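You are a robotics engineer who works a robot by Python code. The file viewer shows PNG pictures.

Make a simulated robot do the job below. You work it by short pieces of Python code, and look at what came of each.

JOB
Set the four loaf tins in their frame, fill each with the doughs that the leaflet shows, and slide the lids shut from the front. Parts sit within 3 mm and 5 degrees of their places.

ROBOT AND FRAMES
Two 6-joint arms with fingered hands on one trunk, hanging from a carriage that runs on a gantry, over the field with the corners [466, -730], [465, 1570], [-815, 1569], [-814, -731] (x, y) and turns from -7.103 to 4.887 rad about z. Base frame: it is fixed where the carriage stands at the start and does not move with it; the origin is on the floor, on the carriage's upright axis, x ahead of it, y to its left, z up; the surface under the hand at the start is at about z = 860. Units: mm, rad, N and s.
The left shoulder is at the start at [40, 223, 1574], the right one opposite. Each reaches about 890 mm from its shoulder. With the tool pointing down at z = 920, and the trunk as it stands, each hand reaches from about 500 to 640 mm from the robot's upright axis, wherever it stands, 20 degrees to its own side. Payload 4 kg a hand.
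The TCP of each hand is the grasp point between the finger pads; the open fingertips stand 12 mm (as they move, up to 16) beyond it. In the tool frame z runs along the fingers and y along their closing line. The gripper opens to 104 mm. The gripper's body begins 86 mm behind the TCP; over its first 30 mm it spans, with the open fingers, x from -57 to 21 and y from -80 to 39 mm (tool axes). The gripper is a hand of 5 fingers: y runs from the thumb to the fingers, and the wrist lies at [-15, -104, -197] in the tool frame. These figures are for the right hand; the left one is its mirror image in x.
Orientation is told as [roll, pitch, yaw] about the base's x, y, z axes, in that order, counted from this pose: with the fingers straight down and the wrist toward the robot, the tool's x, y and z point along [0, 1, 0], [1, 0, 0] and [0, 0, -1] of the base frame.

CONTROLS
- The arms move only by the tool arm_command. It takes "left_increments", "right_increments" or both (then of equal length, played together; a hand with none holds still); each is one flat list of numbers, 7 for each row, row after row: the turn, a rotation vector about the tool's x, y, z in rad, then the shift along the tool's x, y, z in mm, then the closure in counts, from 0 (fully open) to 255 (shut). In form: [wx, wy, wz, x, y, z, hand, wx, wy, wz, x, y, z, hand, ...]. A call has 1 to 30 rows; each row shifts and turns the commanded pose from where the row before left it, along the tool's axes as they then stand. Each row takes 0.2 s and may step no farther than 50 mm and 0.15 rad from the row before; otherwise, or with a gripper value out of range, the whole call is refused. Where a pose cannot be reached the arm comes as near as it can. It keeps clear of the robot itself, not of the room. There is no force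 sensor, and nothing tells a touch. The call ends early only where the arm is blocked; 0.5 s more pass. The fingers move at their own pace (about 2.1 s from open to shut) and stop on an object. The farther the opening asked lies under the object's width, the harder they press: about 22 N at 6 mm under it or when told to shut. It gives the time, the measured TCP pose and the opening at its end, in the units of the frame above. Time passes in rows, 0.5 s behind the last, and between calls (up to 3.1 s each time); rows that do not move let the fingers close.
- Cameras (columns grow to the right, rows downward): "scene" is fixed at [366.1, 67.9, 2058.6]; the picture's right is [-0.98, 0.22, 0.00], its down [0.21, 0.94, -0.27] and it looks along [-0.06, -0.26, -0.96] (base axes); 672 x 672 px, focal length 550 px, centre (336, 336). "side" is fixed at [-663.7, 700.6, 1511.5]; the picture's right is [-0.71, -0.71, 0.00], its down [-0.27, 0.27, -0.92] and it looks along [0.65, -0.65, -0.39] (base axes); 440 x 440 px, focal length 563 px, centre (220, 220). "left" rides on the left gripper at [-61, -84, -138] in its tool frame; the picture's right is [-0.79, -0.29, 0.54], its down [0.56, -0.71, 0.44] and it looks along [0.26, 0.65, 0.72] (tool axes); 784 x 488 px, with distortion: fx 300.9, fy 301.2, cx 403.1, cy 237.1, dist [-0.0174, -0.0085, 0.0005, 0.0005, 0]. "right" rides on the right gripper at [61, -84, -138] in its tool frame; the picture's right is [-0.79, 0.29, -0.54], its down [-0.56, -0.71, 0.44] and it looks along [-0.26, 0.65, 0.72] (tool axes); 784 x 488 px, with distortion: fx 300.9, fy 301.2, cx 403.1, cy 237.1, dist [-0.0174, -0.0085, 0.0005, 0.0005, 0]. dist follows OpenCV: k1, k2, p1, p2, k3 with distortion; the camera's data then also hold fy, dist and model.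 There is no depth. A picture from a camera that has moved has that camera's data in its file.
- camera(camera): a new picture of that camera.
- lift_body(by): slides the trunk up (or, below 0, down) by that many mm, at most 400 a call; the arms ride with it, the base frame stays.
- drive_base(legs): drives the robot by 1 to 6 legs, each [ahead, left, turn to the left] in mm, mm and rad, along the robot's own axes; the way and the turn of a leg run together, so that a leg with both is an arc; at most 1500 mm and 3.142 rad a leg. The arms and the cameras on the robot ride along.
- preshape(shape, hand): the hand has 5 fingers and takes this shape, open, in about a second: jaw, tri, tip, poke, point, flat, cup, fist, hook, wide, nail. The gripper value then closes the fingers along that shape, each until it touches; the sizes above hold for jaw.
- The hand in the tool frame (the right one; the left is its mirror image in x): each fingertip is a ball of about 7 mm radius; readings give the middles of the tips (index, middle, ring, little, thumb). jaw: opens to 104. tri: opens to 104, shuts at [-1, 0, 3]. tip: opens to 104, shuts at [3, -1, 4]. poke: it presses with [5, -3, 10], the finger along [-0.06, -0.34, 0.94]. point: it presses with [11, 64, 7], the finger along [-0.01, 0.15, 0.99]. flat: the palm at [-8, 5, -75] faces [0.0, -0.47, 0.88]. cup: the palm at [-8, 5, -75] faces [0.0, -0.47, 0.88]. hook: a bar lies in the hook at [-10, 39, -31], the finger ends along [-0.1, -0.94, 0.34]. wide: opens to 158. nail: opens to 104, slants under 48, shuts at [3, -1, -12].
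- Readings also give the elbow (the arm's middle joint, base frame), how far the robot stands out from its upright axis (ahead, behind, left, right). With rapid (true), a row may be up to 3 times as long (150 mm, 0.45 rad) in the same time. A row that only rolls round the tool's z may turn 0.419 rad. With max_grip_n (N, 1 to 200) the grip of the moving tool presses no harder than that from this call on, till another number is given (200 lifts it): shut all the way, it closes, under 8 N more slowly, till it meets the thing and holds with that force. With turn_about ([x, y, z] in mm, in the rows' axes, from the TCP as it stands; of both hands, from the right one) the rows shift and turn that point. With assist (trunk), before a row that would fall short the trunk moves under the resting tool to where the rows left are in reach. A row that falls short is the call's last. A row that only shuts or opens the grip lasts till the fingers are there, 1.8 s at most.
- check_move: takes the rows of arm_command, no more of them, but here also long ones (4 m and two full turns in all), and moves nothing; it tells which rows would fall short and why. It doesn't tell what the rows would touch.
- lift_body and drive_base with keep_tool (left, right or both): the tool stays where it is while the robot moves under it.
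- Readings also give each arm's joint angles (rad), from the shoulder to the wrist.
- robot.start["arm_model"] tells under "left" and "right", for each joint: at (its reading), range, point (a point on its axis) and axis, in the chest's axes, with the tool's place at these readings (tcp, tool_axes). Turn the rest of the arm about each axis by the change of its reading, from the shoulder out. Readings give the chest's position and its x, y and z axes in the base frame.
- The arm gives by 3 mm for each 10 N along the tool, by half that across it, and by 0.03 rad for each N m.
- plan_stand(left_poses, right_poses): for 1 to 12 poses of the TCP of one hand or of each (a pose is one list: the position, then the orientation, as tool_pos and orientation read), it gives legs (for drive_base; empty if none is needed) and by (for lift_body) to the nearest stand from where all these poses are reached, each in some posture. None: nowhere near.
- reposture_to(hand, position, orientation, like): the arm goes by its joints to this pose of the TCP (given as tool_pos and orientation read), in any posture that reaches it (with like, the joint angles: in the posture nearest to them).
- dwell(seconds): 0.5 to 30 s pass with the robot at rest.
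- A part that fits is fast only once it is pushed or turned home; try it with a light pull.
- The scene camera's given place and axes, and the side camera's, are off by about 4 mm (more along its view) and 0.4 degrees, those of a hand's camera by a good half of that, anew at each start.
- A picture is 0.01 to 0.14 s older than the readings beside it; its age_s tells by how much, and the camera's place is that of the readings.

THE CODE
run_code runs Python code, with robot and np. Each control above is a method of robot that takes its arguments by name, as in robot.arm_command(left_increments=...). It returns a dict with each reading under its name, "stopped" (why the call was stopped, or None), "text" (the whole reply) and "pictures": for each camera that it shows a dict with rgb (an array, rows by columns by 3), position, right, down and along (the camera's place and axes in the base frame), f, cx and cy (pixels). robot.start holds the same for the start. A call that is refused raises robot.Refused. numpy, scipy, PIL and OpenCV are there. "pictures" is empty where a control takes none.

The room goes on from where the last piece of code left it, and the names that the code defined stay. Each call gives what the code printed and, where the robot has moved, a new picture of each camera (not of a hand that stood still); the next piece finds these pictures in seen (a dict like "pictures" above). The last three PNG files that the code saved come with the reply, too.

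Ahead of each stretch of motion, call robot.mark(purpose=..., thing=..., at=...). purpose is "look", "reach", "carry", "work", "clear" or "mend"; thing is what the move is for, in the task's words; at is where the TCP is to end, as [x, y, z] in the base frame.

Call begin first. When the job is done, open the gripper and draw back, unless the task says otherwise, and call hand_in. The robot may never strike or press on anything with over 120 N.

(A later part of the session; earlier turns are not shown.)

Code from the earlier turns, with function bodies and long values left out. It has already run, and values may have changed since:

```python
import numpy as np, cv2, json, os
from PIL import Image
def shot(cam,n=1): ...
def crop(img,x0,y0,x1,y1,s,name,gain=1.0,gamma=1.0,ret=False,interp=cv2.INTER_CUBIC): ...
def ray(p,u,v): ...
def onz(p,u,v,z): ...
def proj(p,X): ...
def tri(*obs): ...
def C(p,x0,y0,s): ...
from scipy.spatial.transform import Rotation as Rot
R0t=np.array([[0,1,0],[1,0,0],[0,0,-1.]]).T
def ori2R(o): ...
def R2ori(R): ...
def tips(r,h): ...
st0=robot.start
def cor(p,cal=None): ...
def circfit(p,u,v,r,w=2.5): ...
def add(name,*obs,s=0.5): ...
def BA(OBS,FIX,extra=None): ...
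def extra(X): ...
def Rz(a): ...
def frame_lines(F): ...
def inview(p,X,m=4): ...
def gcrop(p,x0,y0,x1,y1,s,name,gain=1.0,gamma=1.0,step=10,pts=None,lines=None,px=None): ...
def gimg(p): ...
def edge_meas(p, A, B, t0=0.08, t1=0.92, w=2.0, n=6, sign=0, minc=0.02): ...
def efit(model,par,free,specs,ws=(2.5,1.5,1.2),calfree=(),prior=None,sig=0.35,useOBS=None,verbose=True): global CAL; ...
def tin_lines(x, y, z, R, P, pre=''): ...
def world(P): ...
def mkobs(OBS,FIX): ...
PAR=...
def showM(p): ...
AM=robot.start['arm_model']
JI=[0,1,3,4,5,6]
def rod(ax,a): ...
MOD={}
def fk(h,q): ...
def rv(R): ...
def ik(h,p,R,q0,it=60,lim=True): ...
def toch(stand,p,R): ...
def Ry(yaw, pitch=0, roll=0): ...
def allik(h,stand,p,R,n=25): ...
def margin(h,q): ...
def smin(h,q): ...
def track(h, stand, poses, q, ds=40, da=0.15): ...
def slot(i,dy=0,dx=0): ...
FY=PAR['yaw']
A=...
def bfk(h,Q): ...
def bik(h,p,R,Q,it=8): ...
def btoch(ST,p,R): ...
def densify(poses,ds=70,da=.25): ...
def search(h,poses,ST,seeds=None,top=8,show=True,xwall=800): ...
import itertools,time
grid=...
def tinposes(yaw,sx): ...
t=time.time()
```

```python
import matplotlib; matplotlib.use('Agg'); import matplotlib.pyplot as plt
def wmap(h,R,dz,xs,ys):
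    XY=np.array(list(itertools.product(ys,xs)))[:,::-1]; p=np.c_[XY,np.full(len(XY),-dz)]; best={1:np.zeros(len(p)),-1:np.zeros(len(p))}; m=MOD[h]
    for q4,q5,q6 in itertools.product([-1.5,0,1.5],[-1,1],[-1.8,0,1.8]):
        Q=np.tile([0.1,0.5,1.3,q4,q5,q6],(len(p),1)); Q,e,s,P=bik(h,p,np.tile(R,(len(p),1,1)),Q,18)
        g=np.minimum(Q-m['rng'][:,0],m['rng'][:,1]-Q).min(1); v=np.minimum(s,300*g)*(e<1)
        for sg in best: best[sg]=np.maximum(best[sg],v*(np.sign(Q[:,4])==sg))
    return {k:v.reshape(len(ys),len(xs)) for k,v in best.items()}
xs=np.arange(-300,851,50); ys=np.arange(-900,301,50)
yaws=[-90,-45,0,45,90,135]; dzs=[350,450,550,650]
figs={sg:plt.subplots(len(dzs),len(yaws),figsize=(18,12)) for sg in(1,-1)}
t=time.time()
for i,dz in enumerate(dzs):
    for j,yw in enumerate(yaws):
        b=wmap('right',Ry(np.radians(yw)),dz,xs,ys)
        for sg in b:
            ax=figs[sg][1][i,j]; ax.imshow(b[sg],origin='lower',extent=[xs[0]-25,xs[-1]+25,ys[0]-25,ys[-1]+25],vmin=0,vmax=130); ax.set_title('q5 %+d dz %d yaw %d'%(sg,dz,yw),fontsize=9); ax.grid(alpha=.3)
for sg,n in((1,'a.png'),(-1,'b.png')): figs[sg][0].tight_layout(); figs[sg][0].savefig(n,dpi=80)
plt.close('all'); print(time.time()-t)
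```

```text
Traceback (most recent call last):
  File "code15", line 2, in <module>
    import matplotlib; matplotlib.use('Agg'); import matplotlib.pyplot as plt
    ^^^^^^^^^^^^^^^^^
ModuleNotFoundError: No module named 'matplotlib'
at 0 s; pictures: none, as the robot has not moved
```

```python
def wmap(h,R,dz,xs,ys):
    XY=np.array(list(itertools.product(ys,xs)))[:,::-1]; p=np.c_[XY,np.full(len(XY),-dz)]; best={1:np.zeros(len(p)),-1:np.zeros(len(p))}; m=MOD[h]
    for q4,q5,q6 in itertools.product([-1.5,0,1.5],[-1,1],[-1.8,0,1.8]):
        Q=np.tile([0.1,0.5,1.3,q4,q5,q6],(len(p),1)); Q,e,s,P=bik(h,p,np.tile(R,(len(p),1,1)),Q,18)
        g=np.minimum(Q-m['rng'][:,0],m['rng'][:,1]-Q).min(1); v=np.minimum(s,300*g)*(e<1)
        for sg in best: best[sg]=np.maximum(best[sg],v*(np.sign(Q[:,4])==sg))
    return {k:v.reshape(len(ys),len(xs)) for k,v in best.items()}
xs=np.arange(-300,851,50); ys=np.arange(-900,301,50)
yaws=[-90,-45,0,45,90,135]; dzs=[350,450,550,650]
def tile(v,txt):
    a=cv2.applyColorMap(np.clip(v[::-1]*255/130,0,255).astype(np.uint8),cv2.COLORMAP_VIRIDIS)[...,::-1]; a=cv2.resize(a,None,fx=10,fy=10,interpolation=cv2.INTER_NEAREST).copy()
    for x in(0,200,400,600): X=int((x-xs[0])/5+5); a[:,X]=a[:,X]*.6+(100 if x==0 else 40)
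    for y in(0,-200,-400,-600): Y=int((ys[-1]-y)/5+5); a[Y]=a[Y]*.6+(100 if y==0 else 40)
    cv2.putText(a,txt,(4,14),0,.45,(255,255,255),1); return np.pad(a,((1,1),(1,1),(0,0)),constant_values=255)
t=time.time(); B={(dz,yw):wmap('right',Ry(np.radians(yw)),dz,xs,ys) for dz in dzs for yw in yaws}
for sg,n in((1,'a.png'),(-1,'b.png')):
    Image.fromarray(np.vstack([np.hstack([tile(B[dz,yw][sg],'q5%+d dz%d yaw%d'%(sg,dz,yw)) for yw in yaws]) for dz in dzs])).save(n)
print(time.time()-t)
```

```text
83.14951395988464
at 0 s; pictures: a.png, b.png
```

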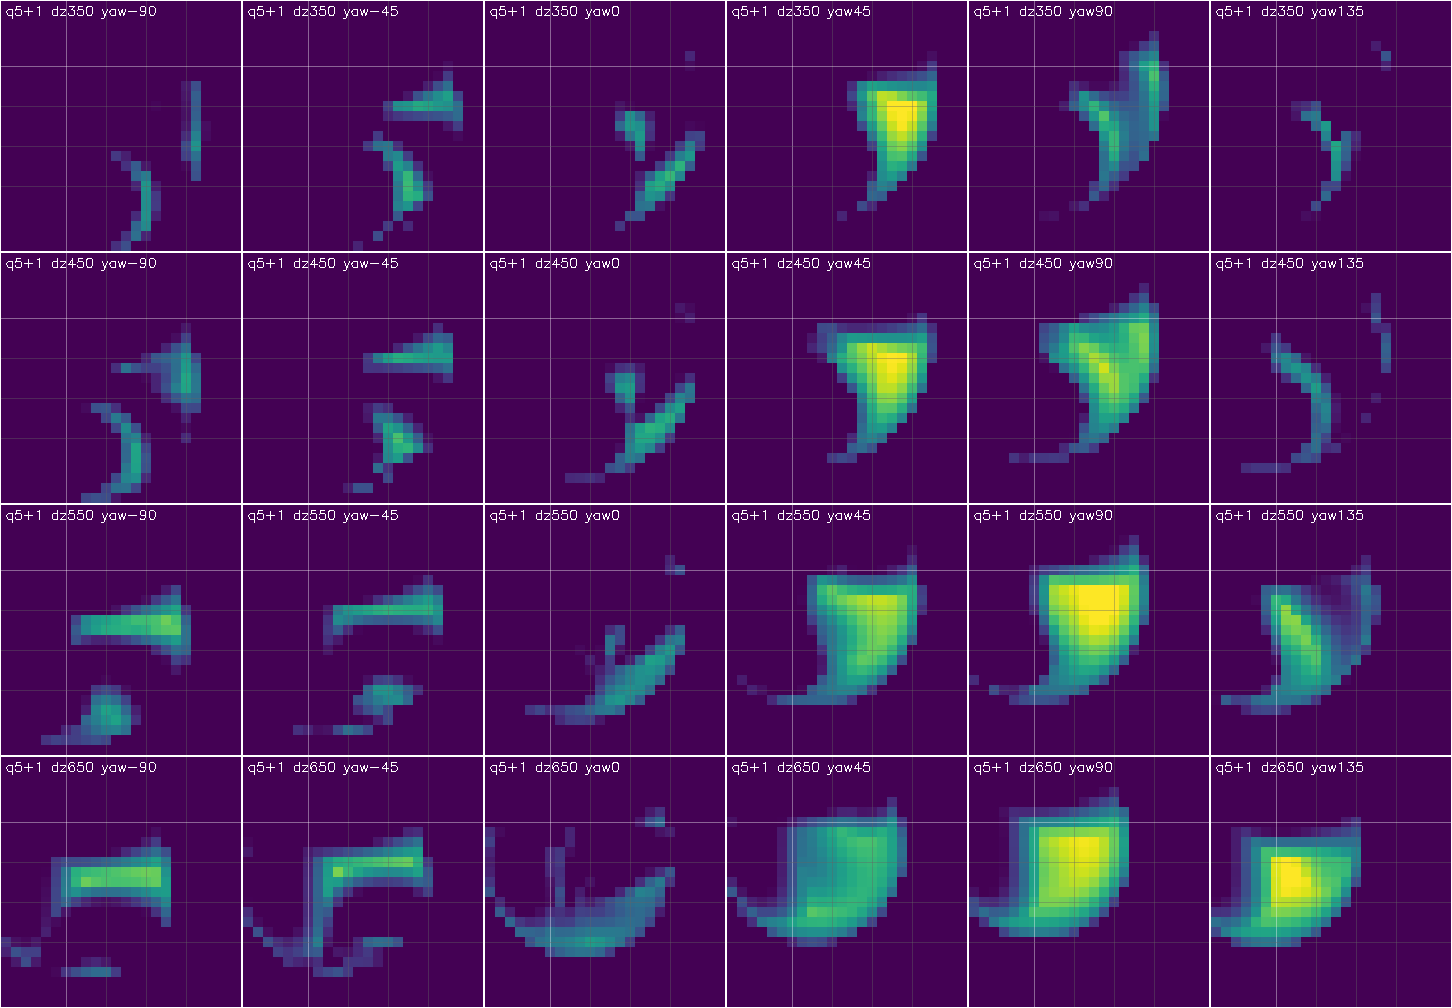

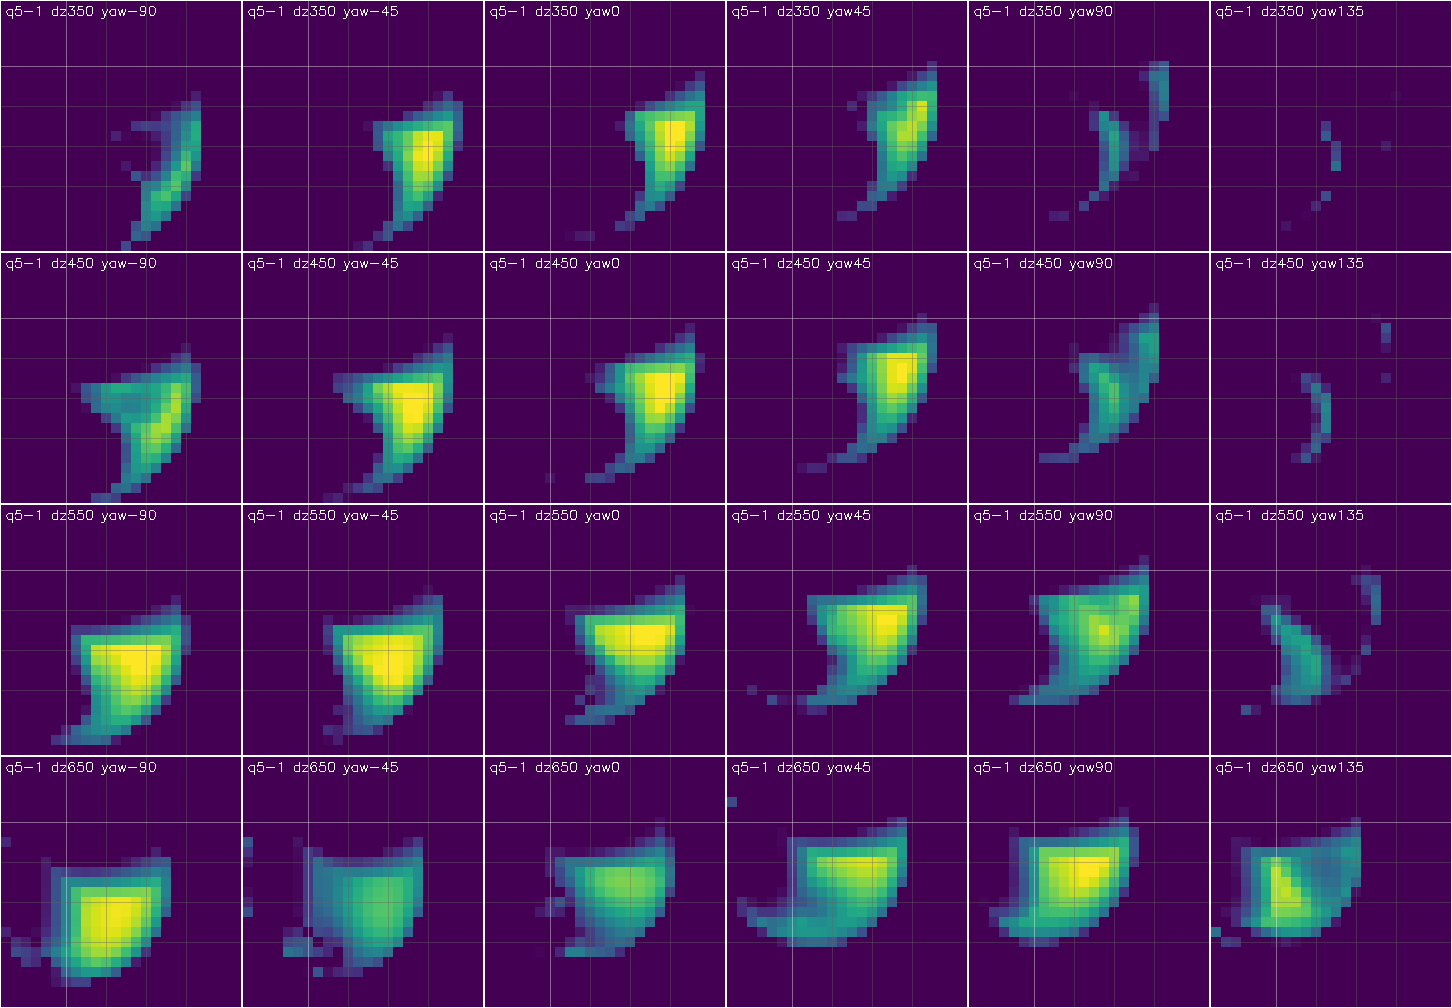

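```python
seed=np.array([[0,0.3,1.3,0,-0.8,0],[0,0.3,1.3,1,-0.8,-1],[0,0.3,1.3,-1,-0.8,2],[0,.3,1.3,-1,-.8,-1]])
def G(xs,ys,hs,zs): return list(itertools.product(xs,ys,hs,zs))
def tp(i,j): 
    x=52+78*i-27; s=slot(j,0,-27)
    return [([x,-309,905],Ry(0)),([x,-309,975],Ry(0)),([*s,975],Ry(FY)),([*s,905],Ry(FY))]
print('t3..t1 one stand'); search('right',tp(1,1)+tp(2,2)+tp(3,3),G(range(-200,200,25),range(0,250,30),[-.4,-.2,0,.2],[1500,1540,1574,1620]),seed[:2],top=6)
print('heading 0, no lift'); search('right',tp(1,1)+tp(2,2)+tp(3,3),G(range(-200,200,25),range(0,250,30),[0],[1574]),seed[:2],top=3)
print('slot1 only'); search('right',tp(0,0)[2:],G(range(-200,300,25),range(0,250,30),[0],[1574]),seed[:2],top=3)
print('t4 only'); search('right',tp(0,0)[:2],G(range(-500,100,25),range(0,250,30),[0],[1574]),seed[:2],top=3)
hp=-np.pi/2
for nm,pt in (('back lean',.56),('front lean',-.56)):
    print(nm,Ry(hp,pt)[:,2])
D=[([0,0,z],Ry(hp,pt)) for z,pt in[(885,0),(965,0),(965,.56),(885,.56),(965,.56),(965,-.56),(885,-.56)]]
search('right',D,G(range(-600,0,50),range(200,800,50),[0],[1450,1500,1574]),seed,top=8);
print('lid'); D=[([0,y,z],Ry(hp)) for y,z in[(-48,887),(-48,950),(60,950),(60,935),(-130,935),(-130,980)]]
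search('right',D,G(range(-600,0,50),range(200,800,50),[0],[1450,1500,1574]),seed,top=8);
```

```text
t3..t1 one stand
right 493 ok
[  50.   180.    -0.4 1540. ] 56 0.23 lo [-0.84 -0.17  0.69  0.04 -1.04 -0.64] hi [ 0.5   0.86  1.94  1.03 -0.36 -0.19]
[-100.   30.    0. 1500.] 55 0.2 lo [-0.93 -0.2   0.61 -0.24 -1.08  0.03] hi [ 0.59  0.4   2.2   0.18 -0.5   0.41]
[   0.    90.    -0.2 1540. ] 70 0.18 lo [-0.97 -0.21  0.78 -0.13 -0.98 -0.26] hi [ 0.42  0.57  2.06  0.48 -0.36  0.2 ]
[ -50.   120.    -0.2 1500. ] 55 0.23 lo [-0.93 -0.15  0.63 -0.07 -1.11 -0.23] hi [ 0.6   0.77  2.11  0.48 -0.45  0.43]
[  75.   150.    -0.4 1540. ] 54 0.18 lo [-0.94 -0.23  0.92 -0.02 -1.04 -0.6 ] hi [ 0.35  0.82  2.01  0.96 -0.3  -0.1 ]
[  25.    90.    -0.2 1574. ] 53 0.2 lo [-0.95 -0.19  0.7  -0.13 -0.87 -0.39] hi [ 0.39  0.5   1.96  0.64 -0.28  0.03]
heading 0, no lift
right 26 ok
[ -25.   30.    0. 1574.] 43 0.16 lo [-1.   -0.19  0.65 -0.32 -0.83  0.02] hi [ 0.4   0.28  1.97  0.18 -0.19  0.34]
[ -25.   60.    0. 1574.] 38 0.14 lo [-1.01 -0.11  0.66 -0.2  -0.83  0.01] hi [ 0.4   0.39  1.93  0.26 -0.16  0.53]
[ -25.    0.    0. 1574.] 41 0.13 lo [-0.98 -0.28  0.61 -0.45 -0.82  0.01] hi [ 0.41  0.16  1.99  0.1  -0.22  0.43]
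slot1 only
right 184 ok
[ 225.  120.    0. 1574.] 93 0.49 lo [-0.23  0.09  1.39  0.04 -0.81  0.08] hi [-0.16  0.11  1.69  0.05 -0.58  0.11]
[ 250.  120.    0. 1574.] 93 0.49 lo [-0.31  0.09  1.45  0.04 -0.79  0.09] hi [-0.23  0.12  1.74  0.04 -0.57  0.12]
[ 225.  150.    0. 1574.] 92 0.56 lo [-0.23  0.16  1.38  0.12 -0.79  0.06] hi [-0.16  0.2   1.67  0.13 -0.58  0.12]
t4 only
right 283 ok
[-350.    0.    0. 1574.] 96 0.5 lo [-0.31  0.09  1.47  0.1  -0.8  -0.02] hi [-0.23  0.12  1.75  0.11 -0.59  0.03]
[-375.    0.    0. 1574.] 96 0.49 lo [-0.23  0.09  1.41  0.1  -0.82 -0.03] hi [-0.16  0.11  1.7   0.11 -0.6   0.02]
[-325.    0.    0. 1574.] 95 0.5 lo [-0.38  0.1   1.52  0.09 -0.78 -0.01] hi [-0.3   0.13  1.8   0.11 -0.57  0.04]
back lean [-0.    0.53 -0.85]
front lean [ 0.   -0.53 -0.85]
right 584 ok
[-350.  450.    0. 1500.] 96 0.39 lo [-0.18  0.03  0.94 -1.25 -1.61  1.54] hi [-0.    0.6   1.77  0.51 -1.33  2.17]
[-350.  400.    0. 1500.] 97 0.32 lo [-0.17 -0.08  0.94 -1.32 -1.68  1.57] hi [-0.01  0.46  1.82  0.37 -1.35  2.18]
[-150.  400.    0. 1574.] 94 0.33 lo [-0.77 -0.08  0.92 -1.41 -1.34  1.64] hi [-0.37  0.53  1.94  0.32 -1.01  2.56]
[-350.  500.    0. 1500.] 93 0.46 lo [-0.17  0.12  0.91 -1.18 -1.55  1.47] hi [ 0.01  0.72  1.69  0.63 -1.28  2.17]
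[-150.  450.    0. 1574.] 92 0.35 lo [-0.8   0.04  0.92 -1.34 -1.32  1.61] hi [-0.37  0.7   1.88  0.46 -0.95  2.55]
[-300.  400.    0. 1500.] 92 0.31 lo [-0.35 -0.09  1.09 -1.33 -1.65  1.6 ] hi [-0.15  0.54  1.96  0.42 -1.35  2.18]
[-400.  500.    0. 1450.] 91 0.32 lo [ 0.01  0.12  1.   -1.14 -1.69  1.47] hi [ 0.09  0.71  1.68  0.62 -1.35  2.  ]
[-150.  500.    0. 1574.] 88 0.34 lo [-0.81  0.13  0.89 -1.27 -1.29  1.54] hi [-0.35  0.83  1.8   0.6  -0.89  2.55]
lid
right 704 ok
[-400.  450.    0. 1500.] 115 0.43 lo [ 0.02  0.03  1.17 -0.62 -1.53  1.57] hi [ 0.08  0.5   1.5  -0.15 -1.26  1.68]
[-200.  450.    0. 1574.] 114 0.44 lo [-0.58  0.04  1.32 -0.66 -1.25  1.83] hi [-0.41  0.61  1.68 -0.12 -1.02  1.94]
[-250.  450.    0. 1574.] 114 0.44 lo [-0.41  0.04  1.24 -0.65 -1.3   1.78] hi [-0.28  0.56  1.6  -0.13 -1.05  1.89]
[-350.  450.    0. 1500.] 113 0.44 lo [-0.15  0.03  1.34 -0.61 -1.53  1.6 ] hi [-0.09  0.57  1.65 -0.08 -1.29  1.71]
[-450.  450.    0. 1450.] 111 0.38 lo [ 0.17  0.03  1.18 -0.62 -1.63  1.48] hi [ 0.23  0.48  1.48 -0.17 -1.37  1.6 ]
[-150.  450.    0. 1574.] 111 0.4 lo [-0.75  0.05  1.38 -0.67 -1.2   1.88] hi [-0.54  0.66  1.74 -0.13 -0.97  2.06]
[-200.  500.    0. 1574.] 111 0.58 lo [-0.57  0.18  1.24 -0.52 -1.25  1.85] hi [-0.39  0.71  1.67 -0.02 -0.95  1.94]
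[-250.  500.    0. 1574.] 109 0.57 lo [-0.39  0.17  1.15 -0.52 -1.29  1.79] hi [-0.25  0.65  1.59 -0.03 -0.98  1.87]
at 0 s; pictures: none, as the robot has not moved
```

```python
search('right',tp(0,0)[2:]+[tp(0,0)[2]]+tp(1,1)+tp(2,2)+tp(3,3),G(range(-50,300,25),range(30,280,30),[-.6,-.5,-.4,-.3,-.2,-.1],[1574]),seed[:2],top=6)
print('all');search('right',tp(0,0)+tp(1,1)+tp(2,2)+tp(3,3),G(range(-50,400,25),range(30,330,30),[-.9,-.75,-.6,-.5,-.4,-.3],[1574]),seed[:2],top=6)
print('t4');search('right',tp(0,0)[:2],G(range(-150,50,25),range(0,200,30),[-.4,-.3],[1574]),seed[:2],top=6);
```

```text
right 132 ok
[ 275.   270.    -0.6 1574. ] 48 0.34 lo [-0.69 -0.06  0.8   0.32 -1.   -1.82] hi [ 0.4   1.1   1.82  2.33 -0.49 -0.6 ]
[ 250.   270.    -0.6 1574. ] 45 0.32 lo [-0.67 -0.08  0.62  0.3  -1.01 -1.72] hi [ 0.51  1.08  1.79  2.19 -0.52 -0.61]
[ 250.   240.    -0.6 1574. ] 43 0.26 lo [-0.77 -0.14  0.76  0.23 -1.02 -1.67] hi [ 0.42  1.1   1.84  2.24 -0.44 -0.61]
[ 225.   240.    -0.6 1574. ] 37 0.24 lo [-0.73 -0.16  0.53  0.21 -1.02 -1.56] hi [ 0.55  1.06  1.8   2.03 -0.46 -0.61]
[ 275.   240.    -0.6 1574. ] 37 0.29 lo [-0.8  -0.12  0.91  0.25 -1.01 -1.78] hi [ 0.32  1.12  1.87  2.41 -0.4  -0.6 ]
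[ 250.   210.    -0.6 1574. ] 34 0.21 lo [-0.86 -0.2   0.85  0.16 -1.02 -1.63] hi [ 0.35  1.11  1.88  2.27 -0.37 -0.61]
all
right 90 ok
[ 275.    240.     -0.75 1574.  ] 49 0.16 lo [-0.62 -0.24  0.63  0.2  -1.09 -1.91] hi [ 0.48  1.07  1.8   2.21 -0.62 -0.74]
[ 325.    210.     -0.75 1574.  ] 45 0.15 lo [-0.77 -0.25  0.82  0.18 -1.1  -2.06] hi [ 0.22  1.11  1.92  2.45 -0.5  -0.77]
[ 300.    240.     -0.75 1574.  ] 38 0.18 lo [-0.64 -0.22  0.75  0.22 -1.09 -2.01] hi [ 0.38  1.08  1.83  2.28 -0.62 -0.76]
[ 250.   240.    -0.6 1574. ] 38 0.23 lo [-0.84 -0.14  0.76  0.23 -1.02 -2.02] hi [ 0.42  1.13  1.84  2.63 -0.4  -0.61]
[ 300.    210.     -0.75 1574.  ] 52 0.13 lo [-0.75 -0.28  0.91  0.16 -1.09 -1.96] hi [ 0.3   1.11  1.88  2.39 -0.53 -0.75]
[ 225.   240.    -0.6 1574. ] 37 0.24 lo [-0.83 -0.16  0.53  0.21 -1.02 -1.92] hi [ 0.55  1.13  1.8   2.55 -0.41 -0.61]
t4
right 224 ok
[-150.     0.    -0.4 1574. ] 108 0.36 lo [-0.53 -0.04  1.7   0.29 -0.86 -0.64] hi [-0.46 -0.03  1.97  0.36 -0.68 -0.56]
[-150.    30.    -0.4 1574. ] 105 0.45 lo [-0.5   0.05  1.68  0.35 -0.86 -0.62] hi [-0.43  0.06  1.95  0.42 -0.68 -0.5 ]
[-125.     0.    -0.4 1574. ] 105 0.39 lo [-0.6  -0.01  1.73  0.32 -0.83 -0.65] hi [-0.52 -0.    2.    0.4  -0.65 -0.55]
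[-125.    30.    -0.4 1574. ] 102 0.48 lo [-0.57  0.08  1.71  0.38 -0.82 -0.62] hi [-0.49  0.1   1.98  0.46 -0.65 -0.5 ]
[-150.    60.    -0.4 1574. ] 102 0.53 lo [-0.48  0.13  1.65  0.42 -0.84 -0.61] hi [-0.4   0.16  1.92  0.49 -0.68 -0.46]
[-150.     0.    -0.3 1574. ] 102 0.42 lo [-0.61  0.02  1.72  0.27 -0.77 -0.51] hi [-0.53  0.02  1.99  0.34 -0.6  -0.42]
at 0 s; pictures: none, as the robot has not moved
```

```python
LAST=dict(robot.start); LOG=[]
def upd(r,show=True,h='right'):
    global LAST
    LAST={**LAST,**{k:v for k,v in r.items()}}; LOG.append({k:v for k,v in r.items() if k!='pictures'})
    if show: print('t',r.get('clock'),'stop',r.get('stopped'),'|',h,r.get(h+'_tool_pos'),r.get(h+'_orientation'),'w',r.get(h+'_gripper_width'),'| base',r.get('robot x, y, heading'))
    return r
def stand():
    x,y,hd=LAST['robot x, y, heading']; return (x,y,hd,LAST['chest position'][2])
def leg_to(x,y,hd):
    x0,y0,h0,_=stand(); d=Rz(-h0)@[x-x0,y-y0,0]; th=hd-h0
    k=1 if abs(th)<1e-6 else np.sin(th/2)/(th/2); d=Rz(-th/2)@d/k
    return [float(d[0]),float(d[1]),float(th)]
robot.mark(purpose='reach',thing='loaf tin',at=[25,-309,905])
l=leg_to(275,240,-0.75); print(l)
r=upd(robot.drive_base(legs=[l])); print(r['text'])
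```

```text
[172.5202130395015, 330.0584491359489, -0.752]
t 2.5 stop None | right [213.1, -346.3, 1112.0] [0.0, 0.001, -0.753] w 103.7 | base [277.8, 240.1, -0.755]
clock: 2.5
left_tool_pos: [684.4, -216.3, 980.6]
left_orientation: [0.0, 0.001, -0.752]
left_gripper_width: 103.7
left_shape: jaw
left_fingertips: [[-11.6, 58.2, 3.4], [10.1, 59.1, 3.9], [31.6, 59.1, 0.1], [55.3, 55.1, -17.3], [-0.1, -59.3, 1.8]]
left_joint angles: [0.77, -0.33, 0.0, 0.312, 2.473, 0.545, -2.505]
left_elbow: [561.6, 125.2, 1358.4]
right_tool_pos: [213.1, -346.3, 1112.0]
right_orientation: [0.0, 0.001, -0.753]
right_gripper_width: 103.7
right_shape: jaw
right_fingertips: [[11.1, 58.0, 2.5], [-10.1, 59.0, 4.0], [-31.2, 58.7, 0.0], [-55.1, 55.4, -18.2], [0.2, -60.2, 1.7]]
right_joint angles: [-0.728, 1.131, 0.0, 2.004, 0.347, -0.545, 0.822]
right_elbow: [-115.5, -125.9, 1443.8]
trunk travel left (down, up): [-747.0, 53.0]
robot x, y, heading: [277.8, 240.1, -0.755]
stands out: [686.0, 106.0, 293.0, 612.0]
chest position: [274.6, 237.9, 1574.7]
chest axes: [[0.7301, -0.6834, -0.0001], [0.6834, 0.7301, -0.0001], [0.0001, 0.0, 1.0]]
at 3 s; pictures: scene, right, left, side
```

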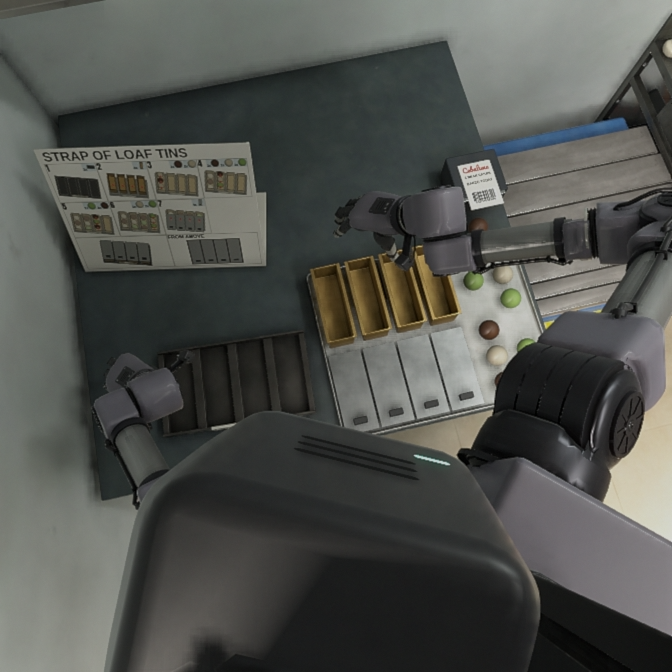

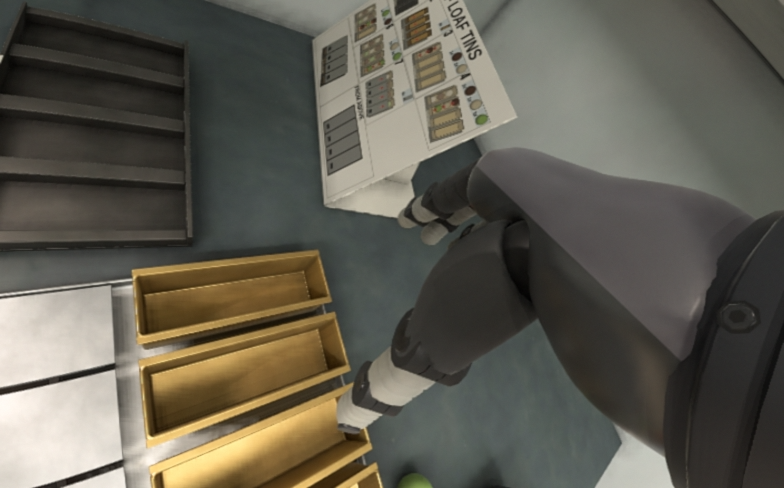

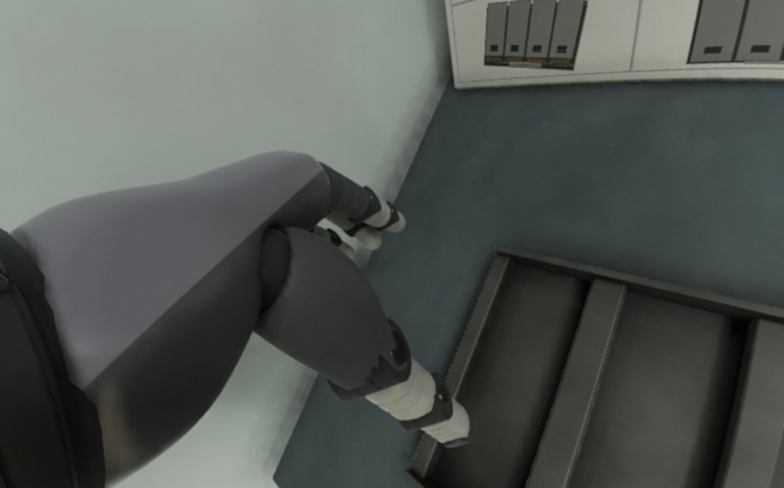

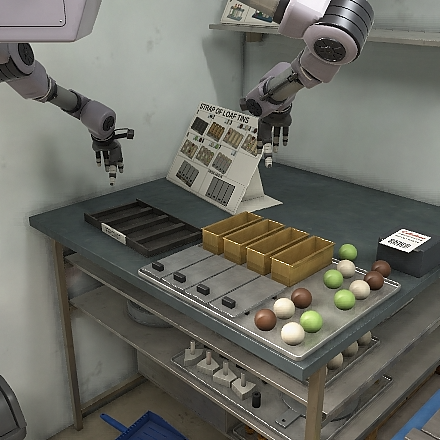

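```python
def stand():
    c=LAST['chest position']; a=LAST['chest axes'][0]; return (c[0],c[1],float(np.arctan2(a[1],a[0])),c[2])
def shot(cam,n=3):
    ims=[]
    for i in range(n):
        r=robot.camera(camera=cam); p=r['pictures'][cam]; ims.append(p['rgb'].astype(np.float32))
    p=dict(p); p['rgb']=np.mean(ims,0); p['cam']=cam; return p
S1=shot('scene',6); D1=shot('side',6); R1=shot('right',6); L1=shot('left',4)
print(stand(),R1['position'],L1['position'])
E=world(PAR)
top=lambda k: k[:2] in('ro','ri','sL','sR','eo') or k[2:4] in('fo','fi','eo')
gcrop(cor(R1),0,0,400,488,3,'a.png',1.5,.8,step=20,lines=[v for k,v in E.items() if top(k)]);
gcrop(cor(L1),400,230,784,488,3.5,'b.png',2.2,.8,step=20,lines=[v for k,v in E.items() if top(k)]);
a=crop(R1['rgb'],305,0,525,210,6,None,1.3,1,True); Image.fromarray(np.rot90(a)).save('c.png')
```

```text
(274.6, 237.9, -0.7523716197941098, 1574.7) [ 193.3 -243.1 1249.1] [ 582.9 -202.4 1118.7]
at 3 s; pictures: a.png, b.png, c.png
```

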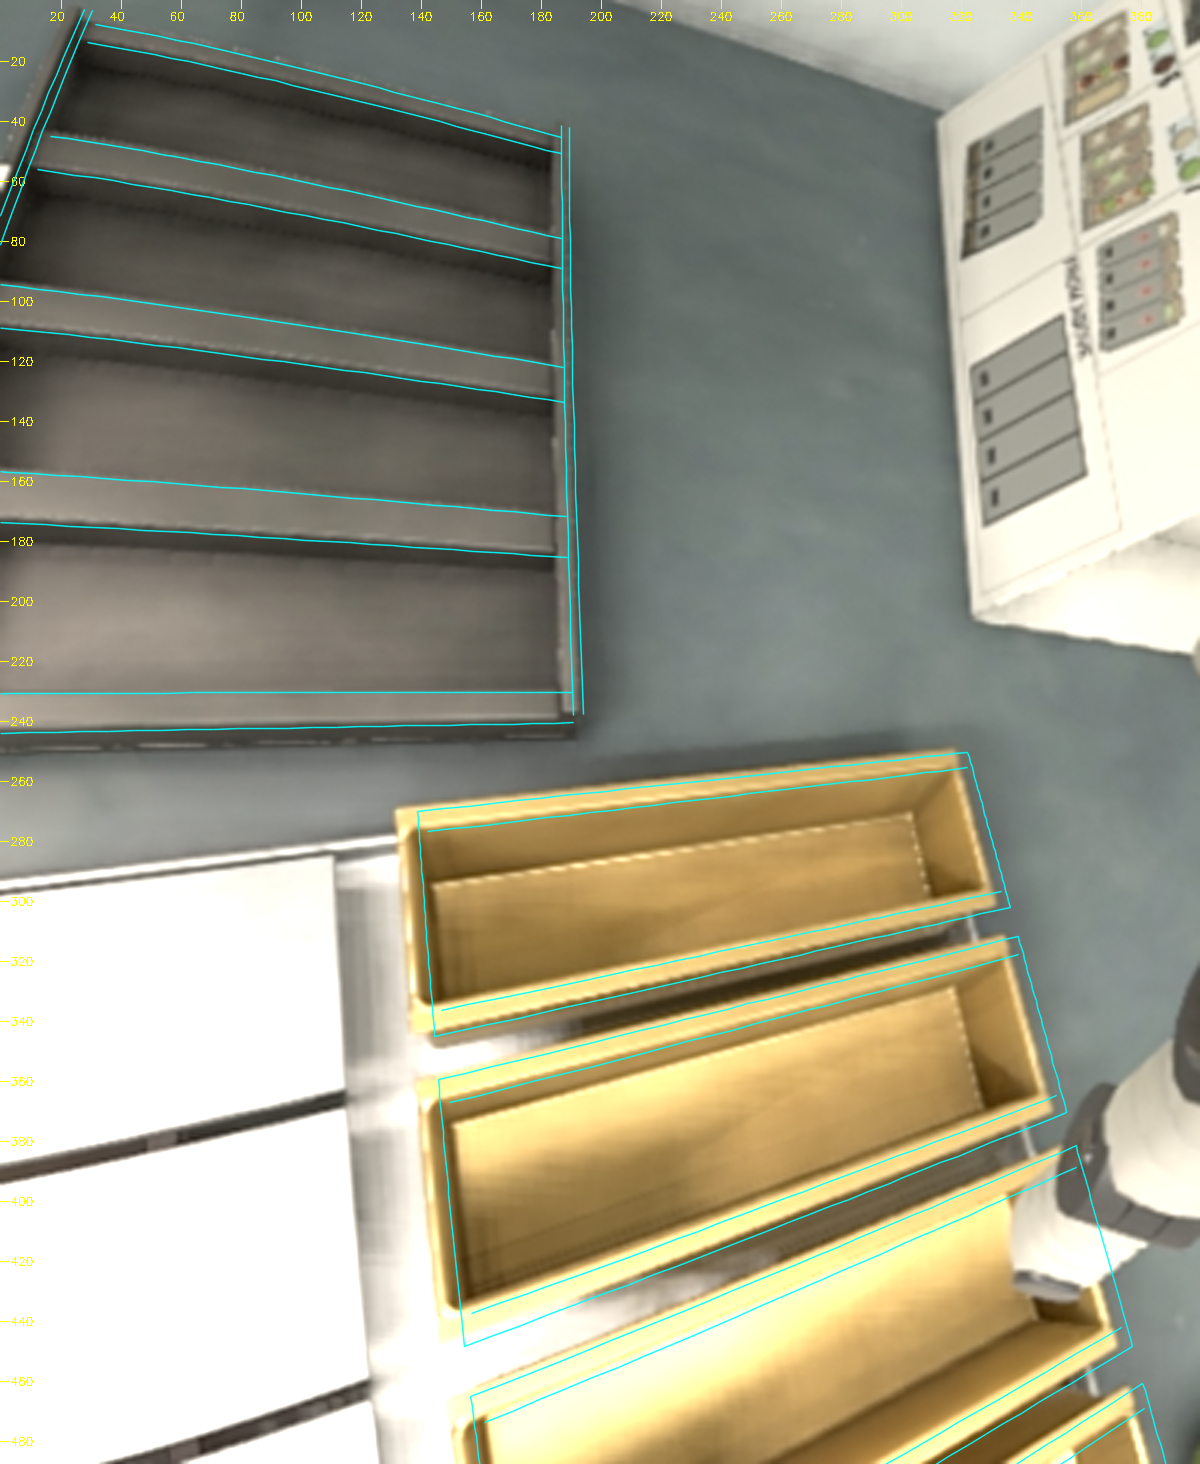

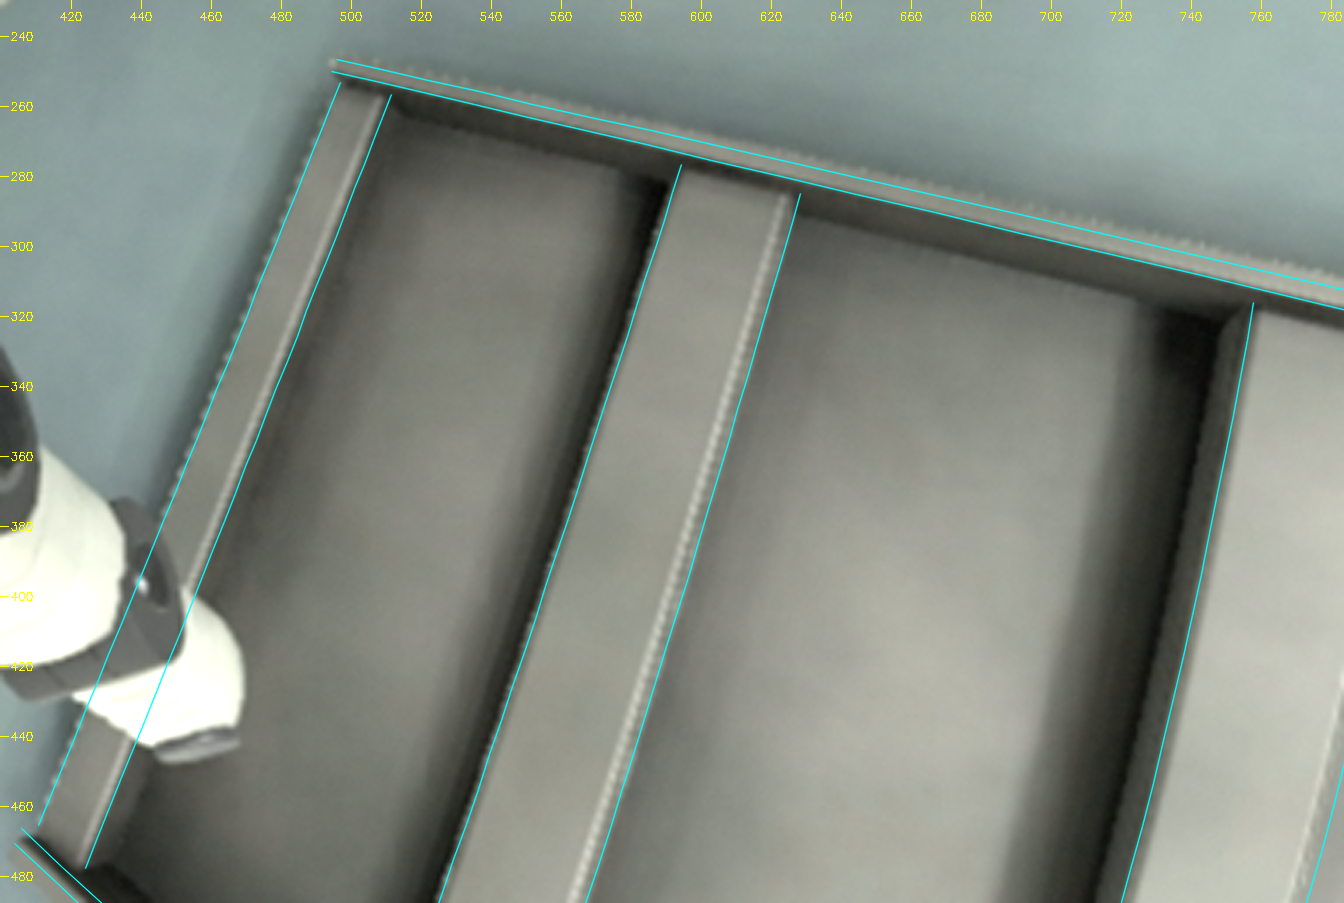

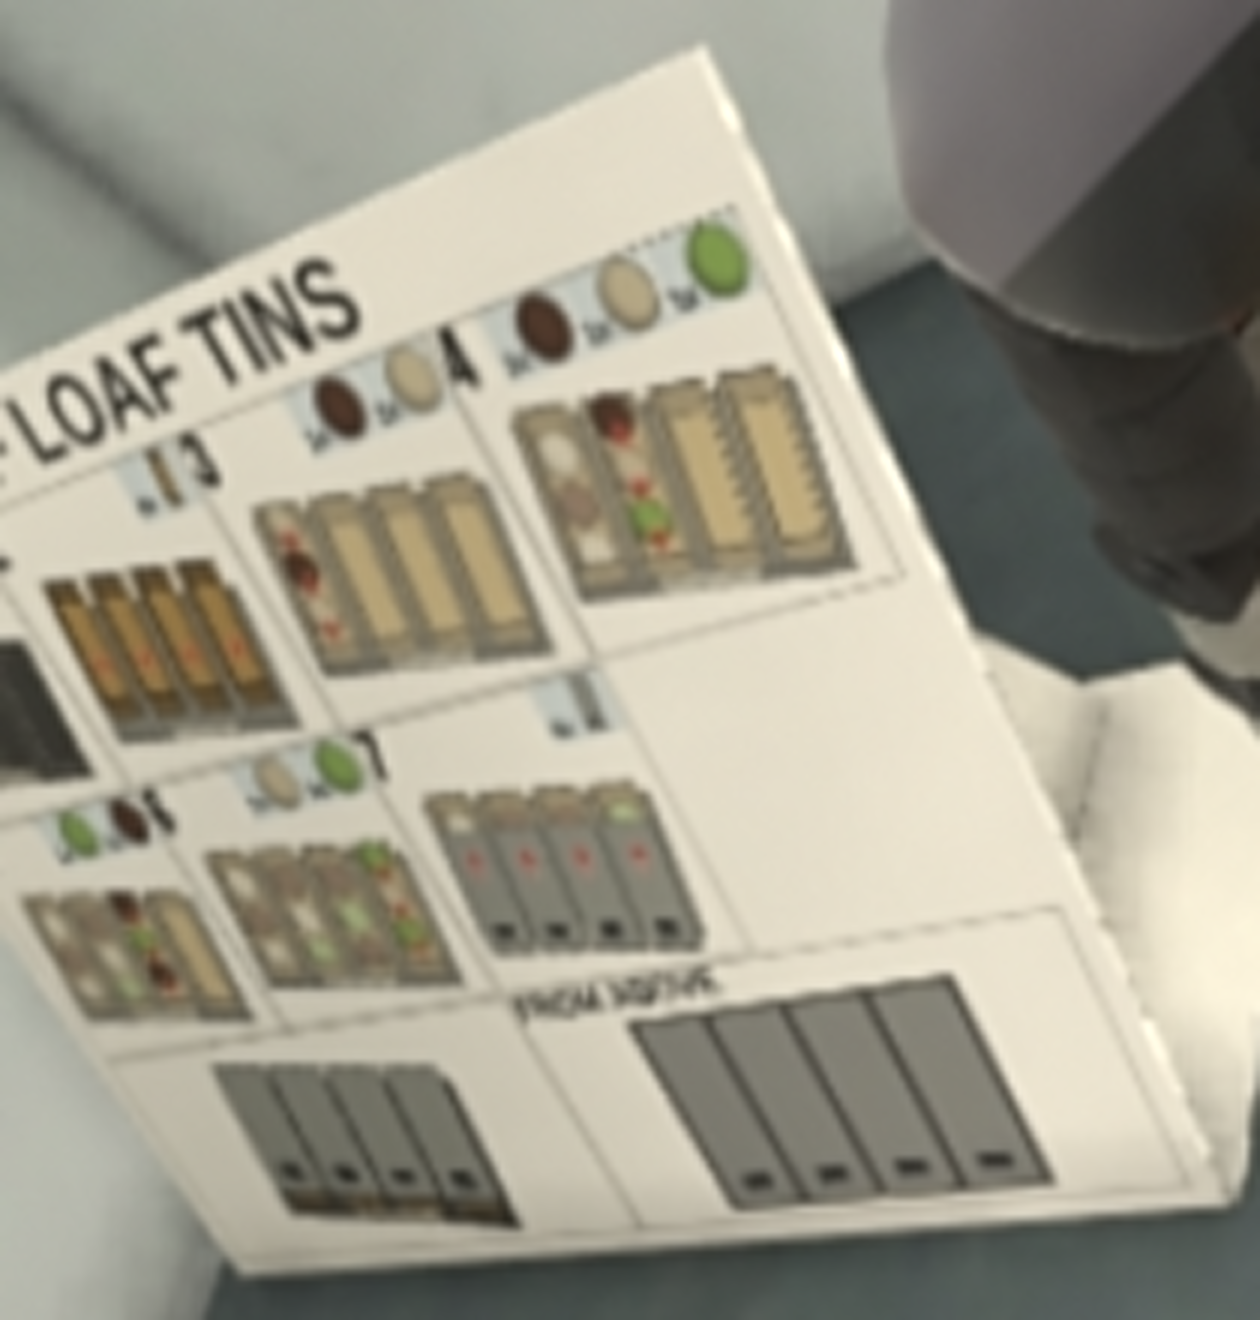

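```python
gcrop(R1,110,230,400,488,5,'a.png',1.0,step=20);
gcrop(R1,0,0,220,260,5,'b.png',2.0,.8,step=20);
T1=np.vstack([tips(LAST,'left'),tips(LAST,'right')])
a=gcrop(cor(D1),80,110,140,200,9,None,1.3,pts=T1); b=gcrop(cor(D1),235,85,305,175,9,None,1.3,pts=T1); Image.fromarray(np.hstack([a,b])).save('c.png')
```

```text
at 3 s; pictures: a.png, b.png, c.png
```

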